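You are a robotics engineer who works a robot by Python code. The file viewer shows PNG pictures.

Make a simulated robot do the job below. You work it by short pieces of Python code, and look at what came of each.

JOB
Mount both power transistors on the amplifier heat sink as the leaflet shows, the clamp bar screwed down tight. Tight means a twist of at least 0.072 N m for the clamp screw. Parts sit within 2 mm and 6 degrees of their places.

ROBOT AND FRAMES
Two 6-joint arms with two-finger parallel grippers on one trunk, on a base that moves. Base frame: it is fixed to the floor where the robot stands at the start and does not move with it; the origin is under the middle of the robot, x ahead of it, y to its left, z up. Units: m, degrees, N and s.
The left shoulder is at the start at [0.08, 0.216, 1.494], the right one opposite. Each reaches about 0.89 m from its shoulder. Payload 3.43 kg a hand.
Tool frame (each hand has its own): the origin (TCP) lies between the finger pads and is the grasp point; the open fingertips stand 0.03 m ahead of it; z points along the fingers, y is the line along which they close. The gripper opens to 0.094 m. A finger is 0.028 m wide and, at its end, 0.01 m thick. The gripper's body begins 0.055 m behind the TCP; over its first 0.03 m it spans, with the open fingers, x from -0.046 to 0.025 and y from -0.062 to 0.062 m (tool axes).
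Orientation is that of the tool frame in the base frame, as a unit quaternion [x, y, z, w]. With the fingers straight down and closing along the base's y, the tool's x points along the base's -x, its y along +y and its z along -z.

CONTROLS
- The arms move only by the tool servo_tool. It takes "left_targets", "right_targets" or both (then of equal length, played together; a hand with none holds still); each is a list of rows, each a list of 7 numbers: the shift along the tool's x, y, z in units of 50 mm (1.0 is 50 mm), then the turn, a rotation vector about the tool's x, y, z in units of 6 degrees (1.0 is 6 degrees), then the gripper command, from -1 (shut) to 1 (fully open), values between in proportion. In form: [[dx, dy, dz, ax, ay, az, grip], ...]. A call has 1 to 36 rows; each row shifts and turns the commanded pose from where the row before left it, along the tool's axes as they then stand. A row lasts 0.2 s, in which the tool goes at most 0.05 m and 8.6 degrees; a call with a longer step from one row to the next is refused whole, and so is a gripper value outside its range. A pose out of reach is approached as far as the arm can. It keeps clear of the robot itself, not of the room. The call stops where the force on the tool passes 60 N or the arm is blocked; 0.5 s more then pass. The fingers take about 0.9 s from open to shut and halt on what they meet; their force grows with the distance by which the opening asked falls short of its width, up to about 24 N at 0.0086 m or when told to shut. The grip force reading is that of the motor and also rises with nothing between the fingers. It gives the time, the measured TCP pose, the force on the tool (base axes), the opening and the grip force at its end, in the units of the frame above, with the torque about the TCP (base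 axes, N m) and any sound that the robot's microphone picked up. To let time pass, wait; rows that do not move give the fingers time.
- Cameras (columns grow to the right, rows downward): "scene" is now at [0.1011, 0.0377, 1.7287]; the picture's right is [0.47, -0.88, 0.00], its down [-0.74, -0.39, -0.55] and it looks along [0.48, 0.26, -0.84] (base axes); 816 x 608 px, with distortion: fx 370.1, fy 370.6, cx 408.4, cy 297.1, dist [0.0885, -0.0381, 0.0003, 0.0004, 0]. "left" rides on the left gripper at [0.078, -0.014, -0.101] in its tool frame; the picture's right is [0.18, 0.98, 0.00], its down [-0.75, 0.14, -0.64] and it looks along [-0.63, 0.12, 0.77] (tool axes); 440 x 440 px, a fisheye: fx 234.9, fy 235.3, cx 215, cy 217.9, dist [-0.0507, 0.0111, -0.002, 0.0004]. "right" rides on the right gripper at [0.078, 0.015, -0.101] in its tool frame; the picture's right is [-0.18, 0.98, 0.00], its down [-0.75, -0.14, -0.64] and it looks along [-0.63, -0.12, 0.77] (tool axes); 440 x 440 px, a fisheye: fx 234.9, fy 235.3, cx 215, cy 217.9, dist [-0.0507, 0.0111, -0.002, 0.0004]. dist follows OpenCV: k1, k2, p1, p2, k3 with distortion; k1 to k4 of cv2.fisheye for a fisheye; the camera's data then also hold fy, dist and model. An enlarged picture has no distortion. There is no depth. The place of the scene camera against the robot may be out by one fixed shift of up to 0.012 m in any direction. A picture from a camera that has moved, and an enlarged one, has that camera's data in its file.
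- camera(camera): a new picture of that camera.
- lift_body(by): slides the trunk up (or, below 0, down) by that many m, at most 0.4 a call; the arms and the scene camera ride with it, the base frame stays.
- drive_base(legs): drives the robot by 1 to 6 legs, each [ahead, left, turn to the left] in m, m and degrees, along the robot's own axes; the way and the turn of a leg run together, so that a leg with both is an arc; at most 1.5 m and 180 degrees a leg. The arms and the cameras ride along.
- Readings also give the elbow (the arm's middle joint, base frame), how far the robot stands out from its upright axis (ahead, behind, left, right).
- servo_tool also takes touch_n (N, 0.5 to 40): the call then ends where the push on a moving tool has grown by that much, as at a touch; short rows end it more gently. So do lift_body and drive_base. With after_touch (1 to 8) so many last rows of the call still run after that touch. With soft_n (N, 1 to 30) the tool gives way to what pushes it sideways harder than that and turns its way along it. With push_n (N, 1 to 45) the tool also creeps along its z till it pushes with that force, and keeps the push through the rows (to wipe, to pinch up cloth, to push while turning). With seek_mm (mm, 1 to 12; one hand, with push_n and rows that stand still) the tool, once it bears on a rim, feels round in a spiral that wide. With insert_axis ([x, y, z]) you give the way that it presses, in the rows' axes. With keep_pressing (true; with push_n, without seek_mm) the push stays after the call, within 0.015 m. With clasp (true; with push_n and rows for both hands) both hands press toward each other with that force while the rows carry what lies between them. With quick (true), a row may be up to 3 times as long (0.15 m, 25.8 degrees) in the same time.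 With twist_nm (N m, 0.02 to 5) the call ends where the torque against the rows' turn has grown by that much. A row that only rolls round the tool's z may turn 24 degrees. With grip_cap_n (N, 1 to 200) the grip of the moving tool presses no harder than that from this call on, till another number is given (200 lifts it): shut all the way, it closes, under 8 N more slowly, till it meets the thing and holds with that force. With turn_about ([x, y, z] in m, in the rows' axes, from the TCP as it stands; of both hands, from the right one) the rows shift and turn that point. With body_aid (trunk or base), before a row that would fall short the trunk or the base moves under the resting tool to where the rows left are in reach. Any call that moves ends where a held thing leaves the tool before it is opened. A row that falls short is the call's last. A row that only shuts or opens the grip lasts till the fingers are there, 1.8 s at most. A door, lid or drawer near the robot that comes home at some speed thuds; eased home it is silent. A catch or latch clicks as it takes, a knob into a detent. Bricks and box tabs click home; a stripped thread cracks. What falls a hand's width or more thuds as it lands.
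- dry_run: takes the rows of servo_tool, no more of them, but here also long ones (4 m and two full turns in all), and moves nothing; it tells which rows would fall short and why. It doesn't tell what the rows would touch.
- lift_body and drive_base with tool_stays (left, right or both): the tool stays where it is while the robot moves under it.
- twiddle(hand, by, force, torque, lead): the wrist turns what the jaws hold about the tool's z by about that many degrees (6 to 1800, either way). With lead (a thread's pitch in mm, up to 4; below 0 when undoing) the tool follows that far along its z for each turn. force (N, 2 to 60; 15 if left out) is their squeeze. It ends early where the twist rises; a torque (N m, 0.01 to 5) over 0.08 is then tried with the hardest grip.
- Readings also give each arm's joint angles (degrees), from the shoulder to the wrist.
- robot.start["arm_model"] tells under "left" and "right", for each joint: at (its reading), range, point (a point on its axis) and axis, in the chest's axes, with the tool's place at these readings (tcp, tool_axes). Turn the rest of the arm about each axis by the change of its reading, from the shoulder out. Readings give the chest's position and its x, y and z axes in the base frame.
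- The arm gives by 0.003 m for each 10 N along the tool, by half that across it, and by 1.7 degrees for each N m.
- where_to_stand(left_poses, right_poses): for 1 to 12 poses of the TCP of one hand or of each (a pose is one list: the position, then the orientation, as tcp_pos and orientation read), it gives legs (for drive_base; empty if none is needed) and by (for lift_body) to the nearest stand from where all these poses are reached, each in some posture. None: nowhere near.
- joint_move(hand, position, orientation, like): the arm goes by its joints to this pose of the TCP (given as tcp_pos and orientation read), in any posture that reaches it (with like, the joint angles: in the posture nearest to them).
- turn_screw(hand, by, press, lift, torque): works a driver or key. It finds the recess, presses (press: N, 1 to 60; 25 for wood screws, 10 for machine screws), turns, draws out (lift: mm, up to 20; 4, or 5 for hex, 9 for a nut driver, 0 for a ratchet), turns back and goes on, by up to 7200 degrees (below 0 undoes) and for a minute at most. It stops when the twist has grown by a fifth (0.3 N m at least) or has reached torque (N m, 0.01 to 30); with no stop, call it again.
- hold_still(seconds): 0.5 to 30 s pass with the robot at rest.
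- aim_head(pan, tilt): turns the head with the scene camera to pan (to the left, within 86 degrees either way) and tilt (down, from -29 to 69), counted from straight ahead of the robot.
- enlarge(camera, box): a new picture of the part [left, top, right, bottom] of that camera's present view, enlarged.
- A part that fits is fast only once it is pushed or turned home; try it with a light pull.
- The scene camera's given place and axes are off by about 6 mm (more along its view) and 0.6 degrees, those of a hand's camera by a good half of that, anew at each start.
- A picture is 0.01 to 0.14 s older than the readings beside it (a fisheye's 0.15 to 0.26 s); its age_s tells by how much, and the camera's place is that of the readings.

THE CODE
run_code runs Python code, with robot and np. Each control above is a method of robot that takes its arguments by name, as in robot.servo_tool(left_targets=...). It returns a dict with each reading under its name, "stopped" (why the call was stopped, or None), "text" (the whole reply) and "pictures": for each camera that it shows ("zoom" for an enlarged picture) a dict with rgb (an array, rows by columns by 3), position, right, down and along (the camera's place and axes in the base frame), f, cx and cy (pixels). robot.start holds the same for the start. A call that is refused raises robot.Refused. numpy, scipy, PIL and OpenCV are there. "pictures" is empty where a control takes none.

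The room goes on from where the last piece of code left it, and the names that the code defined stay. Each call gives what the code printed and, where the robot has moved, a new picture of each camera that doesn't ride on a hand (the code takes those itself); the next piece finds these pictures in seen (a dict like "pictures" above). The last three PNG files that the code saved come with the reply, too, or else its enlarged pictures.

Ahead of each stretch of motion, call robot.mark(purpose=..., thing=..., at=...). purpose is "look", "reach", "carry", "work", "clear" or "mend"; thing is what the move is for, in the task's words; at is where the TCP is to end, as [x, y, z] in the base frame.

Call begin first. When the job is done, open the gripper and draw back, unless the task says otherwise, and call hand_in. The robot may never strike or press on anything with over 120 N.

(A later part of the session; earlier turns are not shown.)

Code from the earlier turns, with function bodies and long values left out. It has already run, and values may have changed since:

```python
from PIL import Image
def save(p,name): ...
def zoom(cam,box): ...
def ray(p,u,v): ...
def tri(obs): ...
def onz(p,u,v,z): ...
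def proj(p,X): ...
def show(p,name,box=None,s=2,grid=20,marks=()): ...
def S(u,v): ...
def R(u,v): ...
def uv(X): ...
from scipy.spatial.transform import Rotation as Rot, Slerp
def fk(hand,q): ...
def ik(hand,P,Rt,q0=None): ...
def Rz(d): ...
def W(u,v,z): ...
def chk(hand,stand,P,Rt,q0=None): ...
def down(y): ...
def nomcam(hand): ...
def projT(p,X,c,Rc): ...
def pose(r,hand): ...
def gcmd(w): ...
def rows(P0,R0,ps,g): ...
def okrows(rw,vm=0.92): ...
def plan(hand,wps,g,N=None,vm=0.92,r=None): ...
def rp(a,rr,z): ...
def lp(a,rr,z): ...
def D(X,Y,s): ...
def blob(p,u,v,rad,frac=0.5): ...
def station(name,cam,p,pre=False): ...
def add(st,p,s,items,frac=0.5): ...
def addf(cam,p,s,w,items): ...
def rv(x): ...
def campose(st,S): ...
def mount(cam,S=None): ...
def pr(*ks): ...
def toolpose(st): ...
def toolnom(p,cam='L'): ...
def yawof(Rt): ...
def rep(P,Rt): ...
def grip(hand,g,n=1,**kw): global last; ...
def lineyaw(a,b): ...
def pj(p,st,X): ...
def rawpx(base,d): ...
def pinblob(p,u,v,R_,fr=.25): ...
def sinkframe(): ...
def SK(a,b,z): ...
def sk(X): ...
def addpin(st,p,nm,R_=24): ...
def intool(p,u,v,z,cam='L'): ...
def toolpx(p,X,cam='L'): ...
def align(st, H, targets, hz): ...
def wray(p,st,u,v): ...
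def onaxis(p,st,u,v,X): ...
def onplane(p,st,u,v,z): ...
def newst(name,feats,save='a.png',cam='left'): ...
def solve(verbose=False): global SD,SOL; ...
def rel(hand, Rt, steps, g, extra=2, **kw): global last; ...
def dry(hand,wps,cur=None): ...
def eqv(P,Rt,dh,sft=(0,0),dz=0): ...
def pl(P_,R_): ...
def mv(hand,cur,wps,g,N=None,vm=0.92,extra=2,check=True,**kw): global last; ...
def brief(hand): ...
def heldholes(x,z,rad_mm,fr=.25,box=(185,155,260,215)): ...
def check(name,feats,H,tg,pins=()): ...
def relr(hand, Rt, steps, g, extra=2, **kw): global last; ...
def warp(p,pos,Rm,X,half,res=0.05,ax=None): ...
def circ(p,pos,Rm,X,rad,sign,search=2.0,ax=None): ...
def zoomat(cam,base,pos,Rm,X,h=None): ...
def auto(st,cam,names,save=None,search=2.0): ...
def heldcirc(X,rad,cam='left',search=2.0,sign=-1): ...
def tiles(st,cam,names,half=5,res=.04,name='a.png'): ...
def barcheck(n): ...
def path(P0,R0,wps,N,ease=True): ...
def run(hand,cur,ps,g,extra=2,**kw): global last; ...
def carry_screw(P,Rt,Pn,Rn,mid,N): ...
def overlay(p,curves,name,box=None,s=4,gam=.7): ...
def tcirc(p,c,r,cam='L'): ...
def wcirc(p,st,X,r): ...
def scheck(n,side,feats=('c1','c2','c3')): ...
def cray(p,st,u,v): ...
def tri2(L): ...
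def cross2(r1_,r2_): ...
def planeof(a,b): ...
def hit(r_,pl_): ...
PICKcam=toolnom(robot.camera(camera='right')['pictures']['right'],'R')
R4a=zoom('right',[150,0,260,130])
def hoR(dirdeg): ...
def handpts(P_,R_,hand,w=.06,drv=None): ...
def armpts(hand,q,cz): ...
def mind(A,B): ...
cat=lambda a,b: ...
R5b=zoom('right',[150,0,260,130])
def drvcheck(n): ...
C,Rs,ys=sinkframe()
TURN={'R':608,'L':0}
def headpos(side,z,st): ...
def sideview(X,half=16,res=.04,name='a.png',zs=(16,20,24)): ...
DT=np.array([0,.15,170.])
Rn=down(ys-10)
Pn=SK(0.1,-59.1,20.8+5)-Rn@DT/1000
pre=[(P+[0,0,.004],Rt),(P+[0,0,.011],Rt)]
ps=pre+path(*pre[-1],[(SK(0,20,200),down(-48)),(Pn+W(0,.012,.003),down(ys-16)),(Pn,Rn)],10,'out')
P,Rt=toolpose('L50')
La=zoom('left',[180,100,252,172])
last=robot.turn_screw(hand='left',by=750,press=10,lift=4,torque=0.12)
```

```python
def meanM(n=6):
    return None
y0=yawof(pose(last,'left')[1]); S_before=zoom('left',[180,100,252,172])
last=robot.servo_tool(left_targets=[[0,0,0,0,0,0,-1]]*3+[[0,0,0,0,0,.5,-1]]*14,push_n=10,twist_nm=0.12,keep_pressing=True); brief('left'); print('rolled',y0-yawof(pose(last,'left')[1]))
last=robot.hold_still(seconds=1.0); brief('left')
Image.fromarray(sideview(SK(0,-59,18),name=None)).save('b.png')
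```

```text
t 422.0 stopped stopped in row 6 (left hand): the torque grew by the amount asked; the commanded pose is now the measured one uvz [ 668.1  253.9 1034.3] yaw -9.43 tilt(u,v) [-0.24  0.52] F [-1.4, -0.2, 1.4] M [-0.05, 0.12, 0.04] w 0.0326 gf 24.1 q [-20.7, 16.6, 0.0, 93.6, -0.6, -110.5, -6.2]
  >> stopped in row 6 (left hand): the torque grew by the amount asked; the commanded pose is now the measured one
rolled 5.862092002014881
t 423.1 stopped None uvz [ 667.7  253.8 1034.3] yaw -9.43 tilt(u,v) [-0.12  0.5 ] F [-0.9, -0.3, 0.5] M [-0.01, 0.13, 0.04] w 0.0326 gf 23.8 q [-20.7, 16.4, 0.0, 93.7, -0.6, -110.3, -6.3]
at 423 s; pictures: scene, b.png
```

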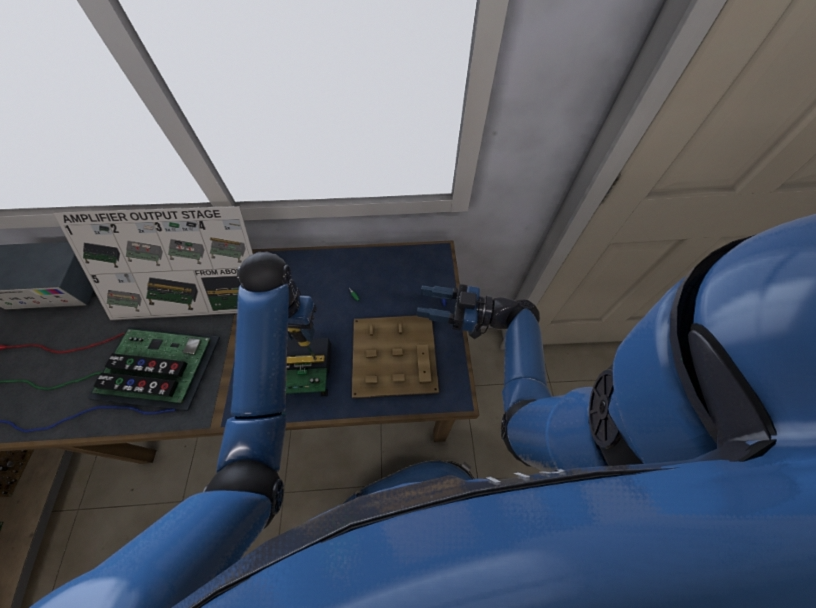

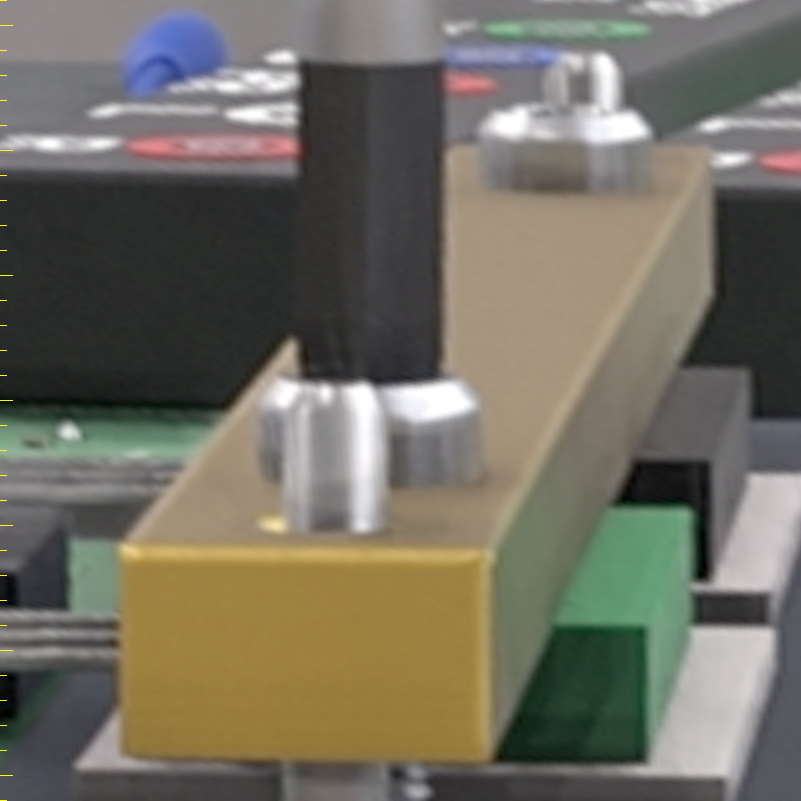

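```python
b=newst('L51',['c1','c2','c3','c4'],None); solve(); P,Rt=toolpose('L51'); print(rep(P,Rt))
RLh=down(-105); PLh=W(.759,.1005,1.0455)
pre=[(P+[0,0,.004],Rt),(P+[0,0,.012],Rt)]
psL=pre+path(*pre[-1],[(W(.69,.215,1.052),down(-35)),(PLh,RLh)],14,'out')
PR,RR=pose(last,'right'); RRh=hoR(75); PRh=PLh+[0,0,-.0545]-RRh[:,2]*.0213
psR=[(PR,RR)]*12+path(PR,RR,[(PRh-RRh[:,2]*.05,RRh),(PRh,RRh)],9); psL+=[psL[-1]]*(len(psR)-len(psL))
rL=rows(P,Rt,psL,-1); rR=rows(PR,RR,psR,gcmd(.048)); t=robot.dry_run(left_targets=rL,right_targets=rR)['text']; print(t,okrows(rL),okrows(rR))
for a,b_ in list(zip(psL,psR))[11:]: print((b_[1].T@(a[0]+[0,0,-.0545]-b_[0])*1000).round(0),end=' ')
if 'short' not in t and okrows(rL) and okrows(rR):
    robot.mark(purpose='carry',thing='screwdriver',at=PLh.tolist())
    last=robot.servo_tool(left_targets=rL+[[0,0,0,0,0,0,-1]]*2,right_targets=rR+[[0,0,0,0,0,0,rR[-1][6]]]*2); brief('left'); brief('right')
    R7=zoom('right',[150,0,260,130]); show(np.hstack([R5b['rgb'],R7['rgb']]),'a.png',s=1.4,grid=40)
    Pl,Rl=toolnom(robot.camera(camera='left')['pictures']['left']); Pr,Rr=toolnom(R7,'R')
    print([(Rr.T@(Pl+Rl@np.array([0,0,s])-Pr)*1000).round(1) for s in (.0545,.17)])
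    S52=zoom('scene',[335,262,410,335]); show(S52,'b.png',s=1.2,grid=0)
```

```text
rms 0.5 bad []
uvz [ 667.   254.4 1033.6] yaw -8.94 tilt(u,v) [-0.03  0.55]
every row is in reach True True
[ -7.  39. 172.] [ -5.  27. 158.] [ -3.  14. 136.] [ -1.   5. 112.] [-0.  1. 91.] [-0.  0. 73.] [ 0. -0. 54.] [ 0. -0. 36.] [ 0. -0. 25.] [ 0.  0. 21.] t 427.8 stopped None uvz [ 760.2  102.5 1045.3] yaw -105.01 tilt(u,v) [0.36 0.07] F [-0.5, 0.4, -0.4] M [-0.02, -0.01, 0.0] w 0.0326 gf 24.2 q [-35.6, 36.9, 0.0, 62.8, -0.2, -99.4, -86.8]
t 427.8 stopped None uvz [753.5  80.9 992.6] yaw 75.02 tilt(u,v) [14.81 55.35] F [-0.3, -0.6, -0.3] M [-0.01, 0.0, -0.01] w 0.0476 gf 0.2 q [15.1, 5.1, 0.0, 63.4, 96.6, -73.9, -112.4]
[array([ 1.6,  0.2, 23.5]), array([117.1,  -0.4,  23.4])]
at 428 s; pictures: scene, a.png, b.png
```

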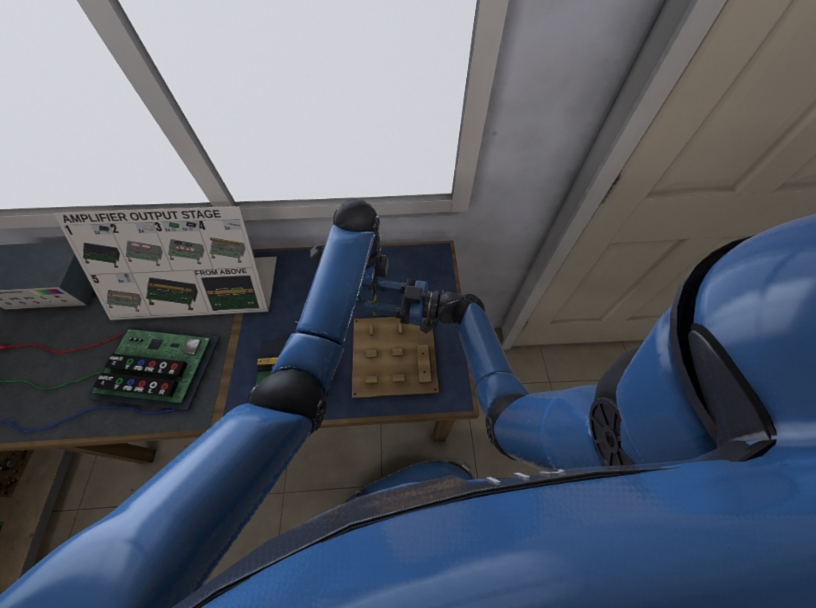

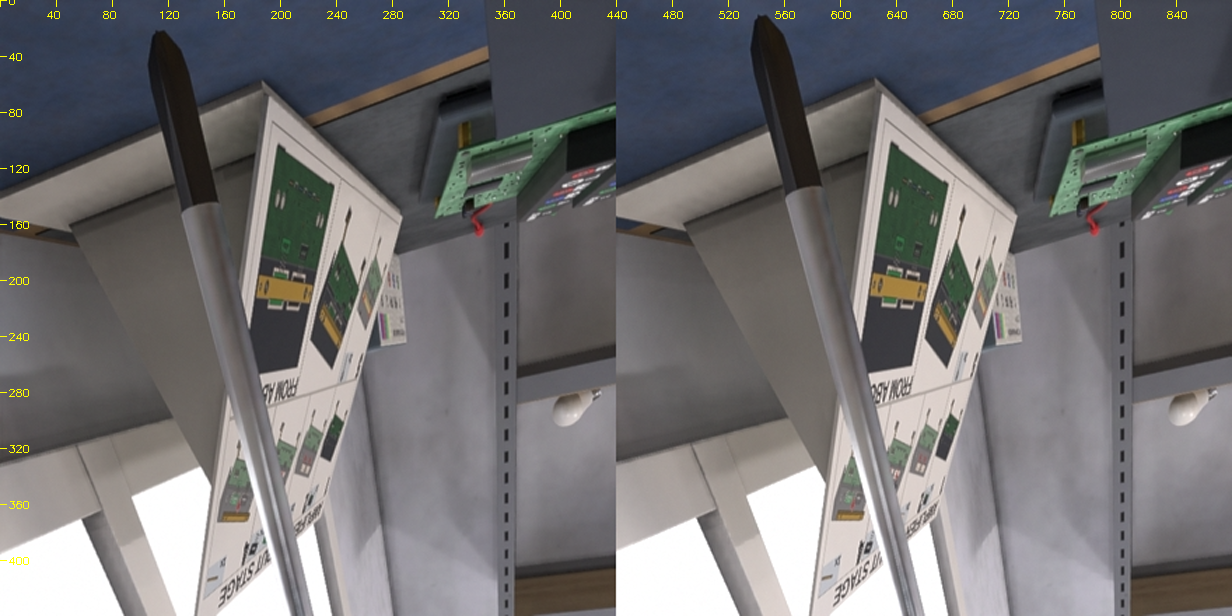

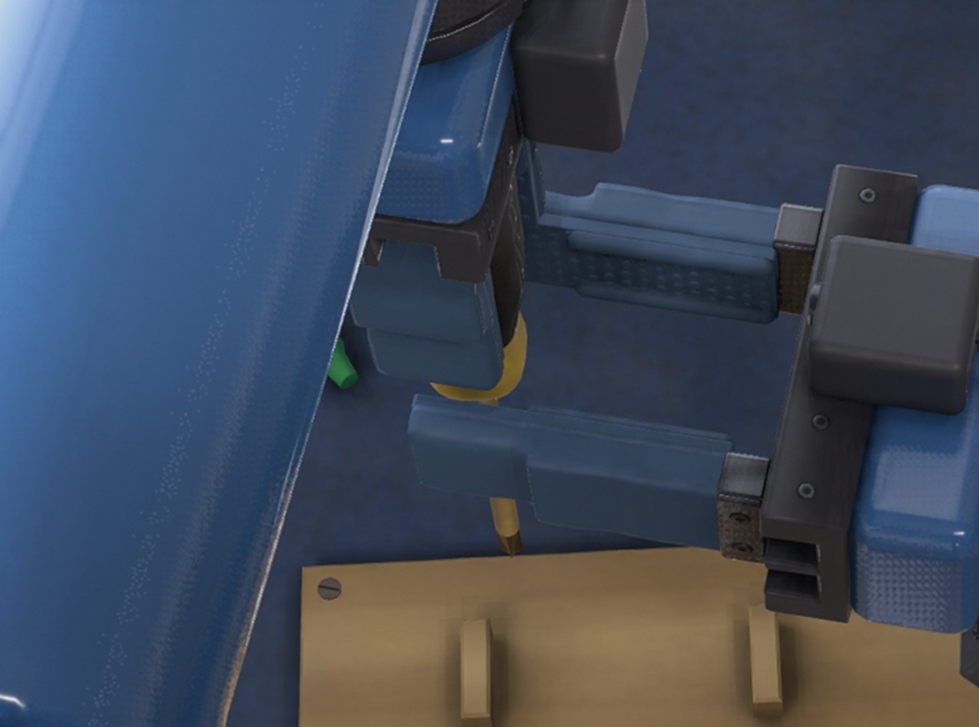

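```python
last=robot.servo_tool(right_targets=[[1.3/50,-.6/50,1.7/50,0,0,0,gcmd(.042)],[0,0,0,0,0,0,-1]],grip_cap_n=200); brief('right')
if .024<last['right_gripper_width']<.029:
    robot.mark(purpose='clear',thing='screwdriver',at=W(.785,.255,1.108).tolist())
    grip('left',gcmd(.058))
    PL,RL=pose(last,'left'); PR,RR=pose(last,'right')
    psL=path(PL,RL,[(PL+RL[:,0]*.045+[0,0,.008],RL),(W(.785,.255,1.108),down(-100))],8)
    PUT=(PICKcam[0].copy(),PICKcam[1].copy()); top=PUT[0]+[0,0,.215]
    sl=Slerp([0,1],Rot.from_matrix([RR,PUT[1]]))
    wR=[(W(.79,.03,1.0),sl(.25).as_matrix()),(W(.84,0,1.02),sl(.5).as_matrix()),(W(.90,0,1.038),sl(.75).as_matrix()),(top,PUT[1])]
    psR=[(PR,RR)]*4+path(PR,RR,wR,25); psL+=[psL[-1]]*(len(psR)-len(psL))
    print(uv(Rot.from_matrix(PUT[1]@RR.T).as_rotvec()),[round(mind(handpts(*a,'right',.027,'x'),handpts(*b_,'left')),3) for a,b_ in zip(psR,psL)])
    rL=rows(PL,RL,psL,gcmd(.058)); rR=rows(PR,RR,psR,-1); t=robot.dry_run(left_targets=rL,right_targets=rR)['text']; print(t,okrows(rL),okrows(rR))
    if 'short' not in t and okrows(rL) and okrows(rR) and uv(Rot.from_matrix(PUT[1]@RR.T).as_rotvec())[2]<0:
        robot.mark(purpose='carry',thing='screwdriver',at=top.tolist())
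        last=robot.servo_tool(left_targets=rL,right_targets=rR); brief('left'); brief('right')
        R8=zoom('right',[150,0,260,130]); show(np.hstack([R4a['rgb'],R8['rgb']]),'a.png',s=1.4,grid=40)
```

```text
t 429.4 stopped None uvz [753.6  81.1 990.7] yaw 74.90 tilt(u,v) [14.92 55.32] F [2.4, -0.9, 1.1] M [0.06, 0.04, -0.01] w 0.0267 gf 24.1 q [14.8, 5.3, 0.0, 62.9, 96.9, -73.7, -112.7]
t 430.7 stopped None uvz [ 760.7  102.2 1045.1] yaw -105.18 tilt(u,v) [0.24 0.27] F [1.1, 0.2, 0.0] M [-0.01, -0.02, -0.01] w 0.0581 gf 0.1 q [-35.6, 37.2, 0.0, 62.3, -0.2, -99.4, -87.0]
[ 0.3169  2.0257 -2.1666] [np.float64(0.002), np.float64(0.009), np.float64(0.029), np.float64(0.054), np.float64(0.081), np.float64(0.11), np.float64(0.135), np.float64(0.151), np.float64(0.163), np.float64(0.176), np.float64(0.179), np.float64(0.182), np.float64(0.186), np.float64(0.191), np.float64(0.196), np.float64(0.189), np.float64(0.18), np.float64(0.172), np.float64(0.153), np.float64(0.133), np.float64(0.115), np.float64(0.098), np.float64(0.086), np.float64(0.081), np.float64(0.084), np.float64(0.094), np.float64(0.11), np.float64(0.121), np.float64(0.125)]
every row is in reach True True
t 437.0 stopped None uvz [ 783.9  253.4 1107.3] yaw -100.23 tilt(u,v) [-0.29 -0.18] F [-0.8, -1.0, 0.4] M [-0.02, 0.01, 0.0] w 0.0581 gf 0.0 q [-19.8, 38.4, 0.0, 71.4, 0.2, -110.0, -97.7]
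t 437.0 stopped None uvz [ 952.2   22.3 1048.9] yaw -92.49 tilt(u,v) [ 0.04 -3.37] F [-0.2, -0.2, -1.3] M [-0.01, -0.02, 0.03] w 0.0267 gf 24.3 q [1.9, 53.3, 0.0, 32.5, -3.2, -86.7, 108.2]
at 437 s; pictures: scene, a.png
```

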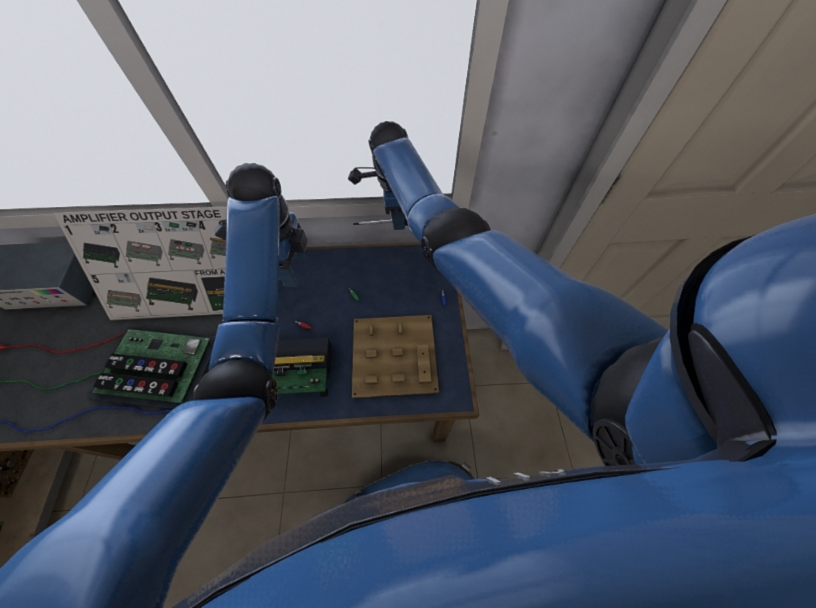

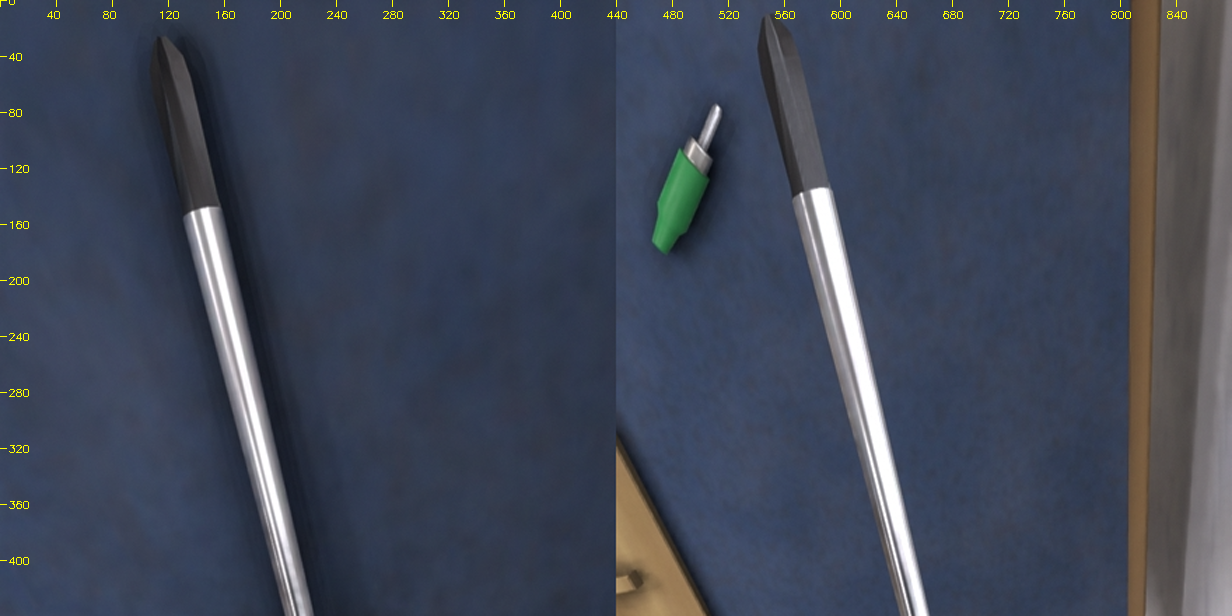

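```python
robot.mark(purpose='carry',thing='screwdriver',at=PUT[0].tolist())
last=robot.lift_body(by=-0.203); brief('right'); brief('left')
relr('right',pose(last,'right')[1],[(0,0,-3),(0,0,-3),(0,0,-2.5),(0,0,-2),(0,0,-2),(0,0,-1.5),(0,0,-1.5)],-1,touch_n=3)
b=robot.camera(camera='right')['pictures']['right']; show(b,'a.png',s=1.6,grid=0)
```

```text
t 440.0 stopped None uvz [952.3  23.  847.1] yaw -92.49 tilt(u,v) [ 0.04 -3.37] F [0.0, 0.6, 0.3] M [0.02, -0.03, -0.01] w 0.0267 gf 24.4 q [2.0, 53.2, 0.0, 32.6, -3.2, -86.7, 108.1]
t 440.0 stopped None uvz [782.4 254.6 905.3] yaw -100.23 tilt(u,v) [-0.13 -0.22] F [-0.1, -0.6, 0.1] M [-0.02, 0.02, -0.04] w 0.0581 gf 0.1 q [-19.8, 38.4, 0.0, 71.4, 0.2, -110.0, -97.7]
t 441.9 stopped stopped in row 7 (right hand): the force on the tool changed by as much as was asked; the commanded pose now lies on the row's line, as far along as the tool got uvz [953.3  23.2 834.7] yaw -92.33 tilt(u,v) [ 0.05 -3.37] F [0.1, -0.3, -0.7] M [-0.04, 0.01, -0.03] w 0.0267 gf 23.9 q [2.0, 54.7, 0.0, 27.4, -3.2, -83.0, 108.3]
  >> stopped in row 7 (right hand): the force on the tool changed by as much as was asked; the commanded pose now lies on the row's line, as far along as the tool got
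at 442 s; pictures: scene, a.png
```

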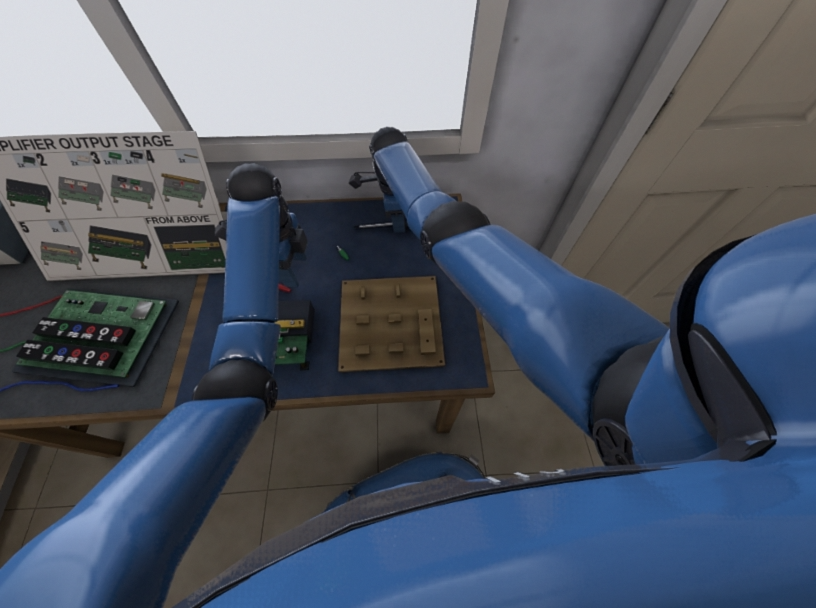

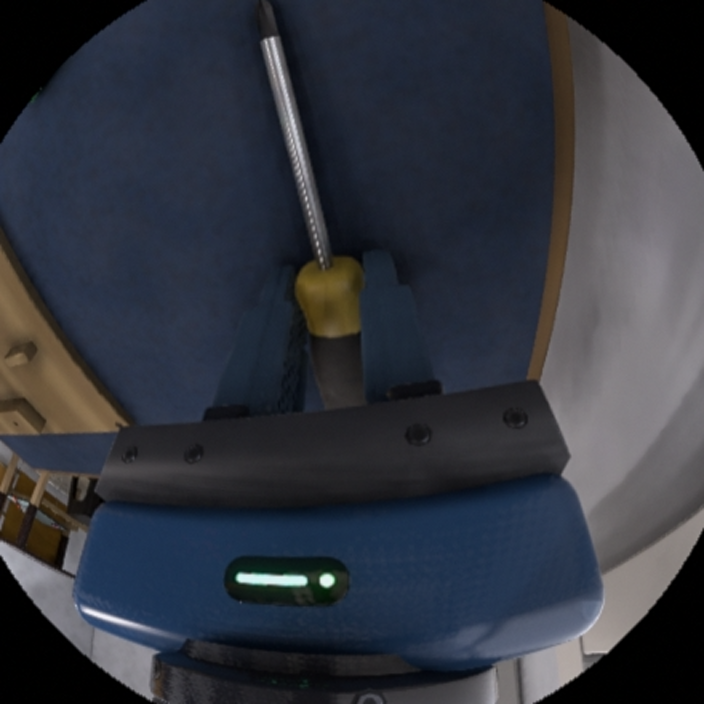

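```python
P,R=pose(last,'right')
robot.mark(purpose='clear',thing='screwdriver',at=[float(P[0]),float(P[1]),float(P[2]+0.19)])
grip('right',gcmd(.052))
last=robot.lift_body(by=0.19); brief('right'); brief('left')
p=robot.camera(camera='scene')['pictures']['scene']; show(p,'a.png',s=1,grid=0)
```

```text
t 442.7 stopped None uvz [953.6  23.2 834.5] yaw -92.49 tilt(u,v) [ 0.04 -3.37] F [0.3, 0.0, -0.1] M [0.02, -0.03, -0.02] w 0.0517 gf 0.0 q [2.0, 54.9, 0.0, 26.8, -3.2, -82.7, 108.4]
t 445.7 stopped None uvz [ 952.1   23.4 1022.5] yaw -92.49 tilt(u,v) [-0.03 -3.28] F [0.4, -0.1, 1.2] M [0.0, -0.03, -0.01] w 0.0517 gf 0.0 q [2.0, 54.8, 0.0, 27.2, -3.2, -83.0, 108.4]
t 445.7 stopped None uvz [ 783.9  254.9 1093.6] yaw -100.23 tilt(u,v) [-0.29 -0.18] F [-0.7, 0.5, 0.4] M [0.02, 0.04, 0.01] w 0.0581 gf 0.2 q [-19.8, 38.5, 0.0, 71.4, 0.2, -110.1, -97.7]
at 446 s; pictures: scene, a.png
```

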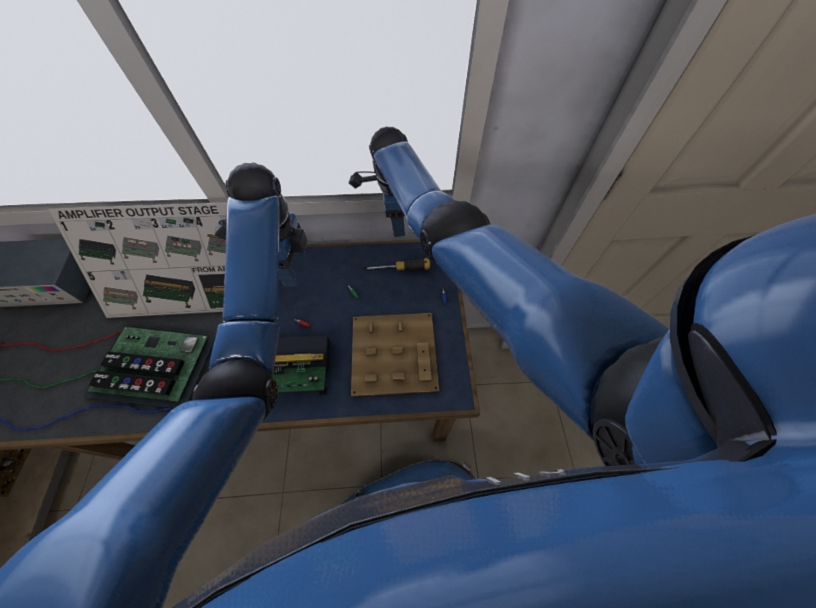

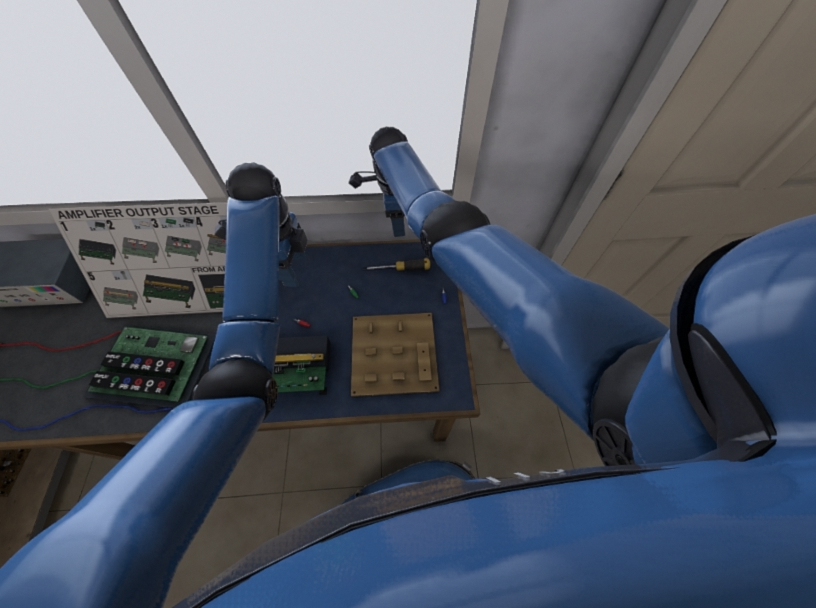

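```python
p=robot.camera(camera='left')['pictures']['left']; show(p,'a.png',s=2,grid=20)
z=zoom('scene',[250,240,470,410]); show(z,'b.png',s=1,grid=0)
show(robot.start['pictures']['scene'],'c.png',s=1,grid=0)
```

```text
at 446 s; pictures: a.png, b.png, c.png
```

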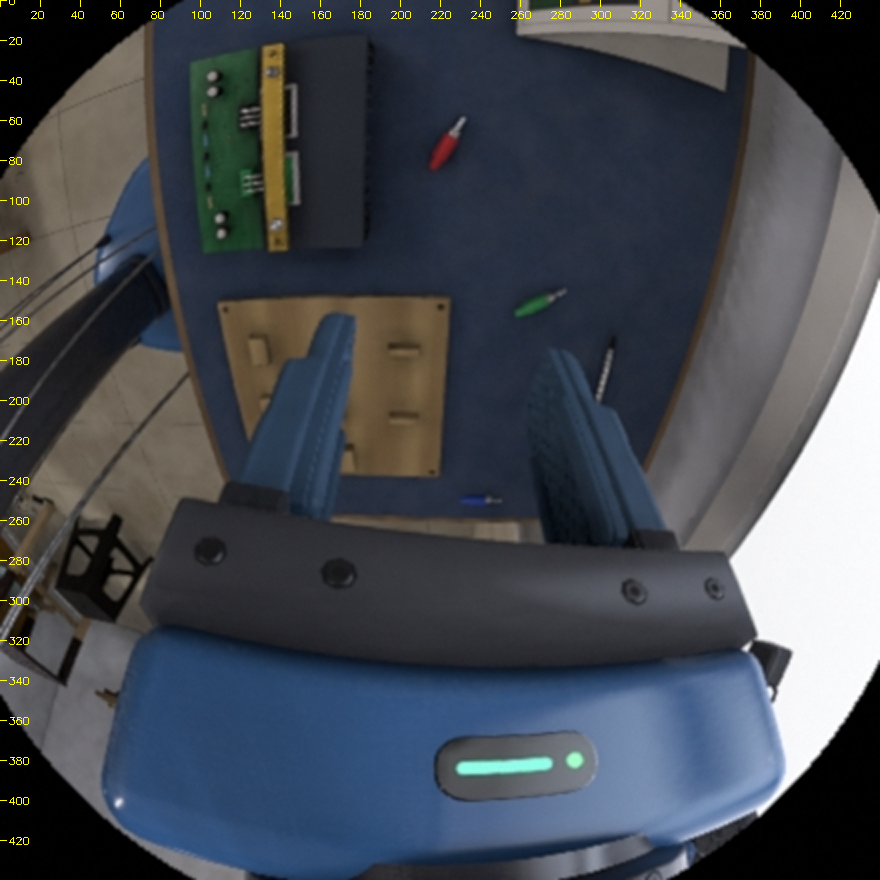

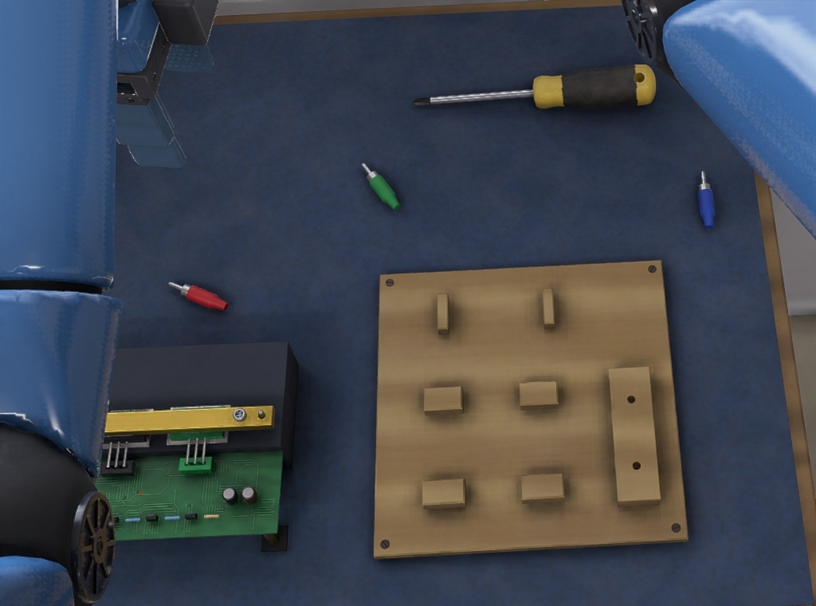

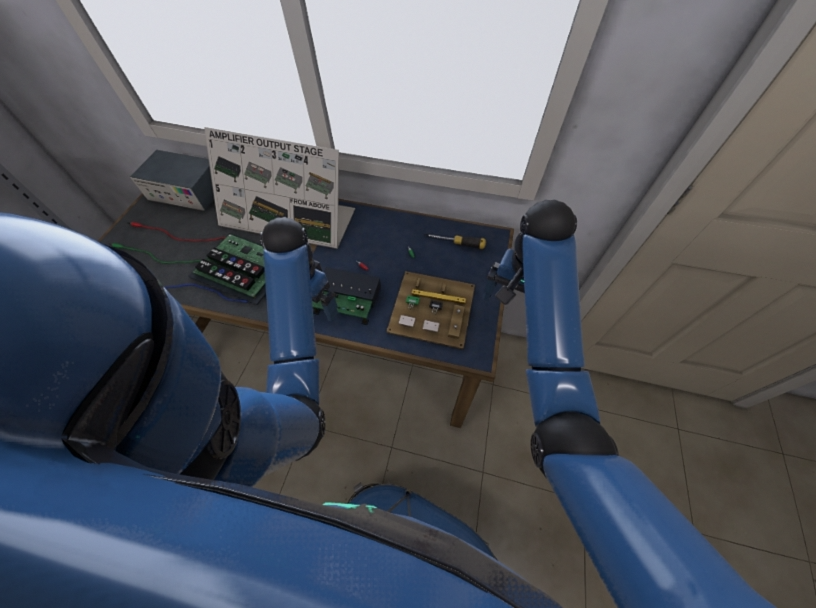

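```python
z=zoom('left',[85,10,195,135]); im=np.rot90(z['rgb'],1).copy(); show(im,'a.png',s=2,grid=0)
z=zoom('scene',[50,200,240,325]); show(z,'b.png',s=1,grid=0)
```

```text
at 446 s; pictures: a.png, b.png
```

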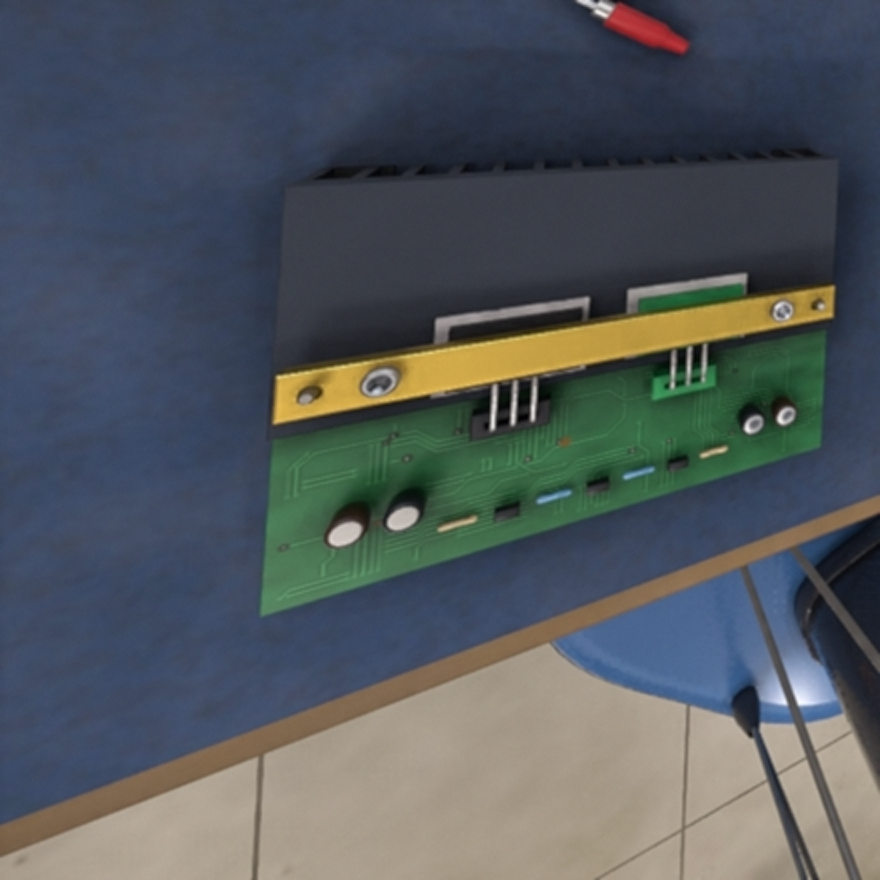

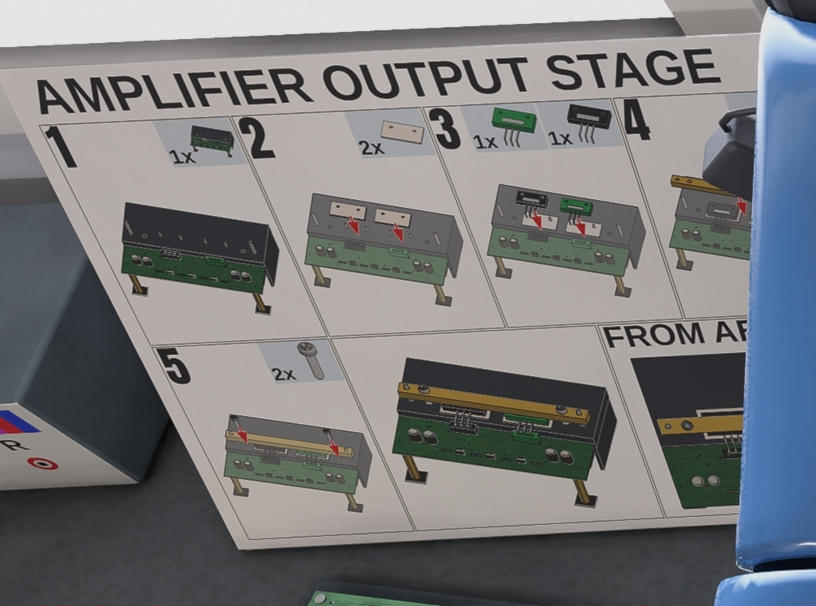

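Request:
hand_in()

```text
Handed in.
```

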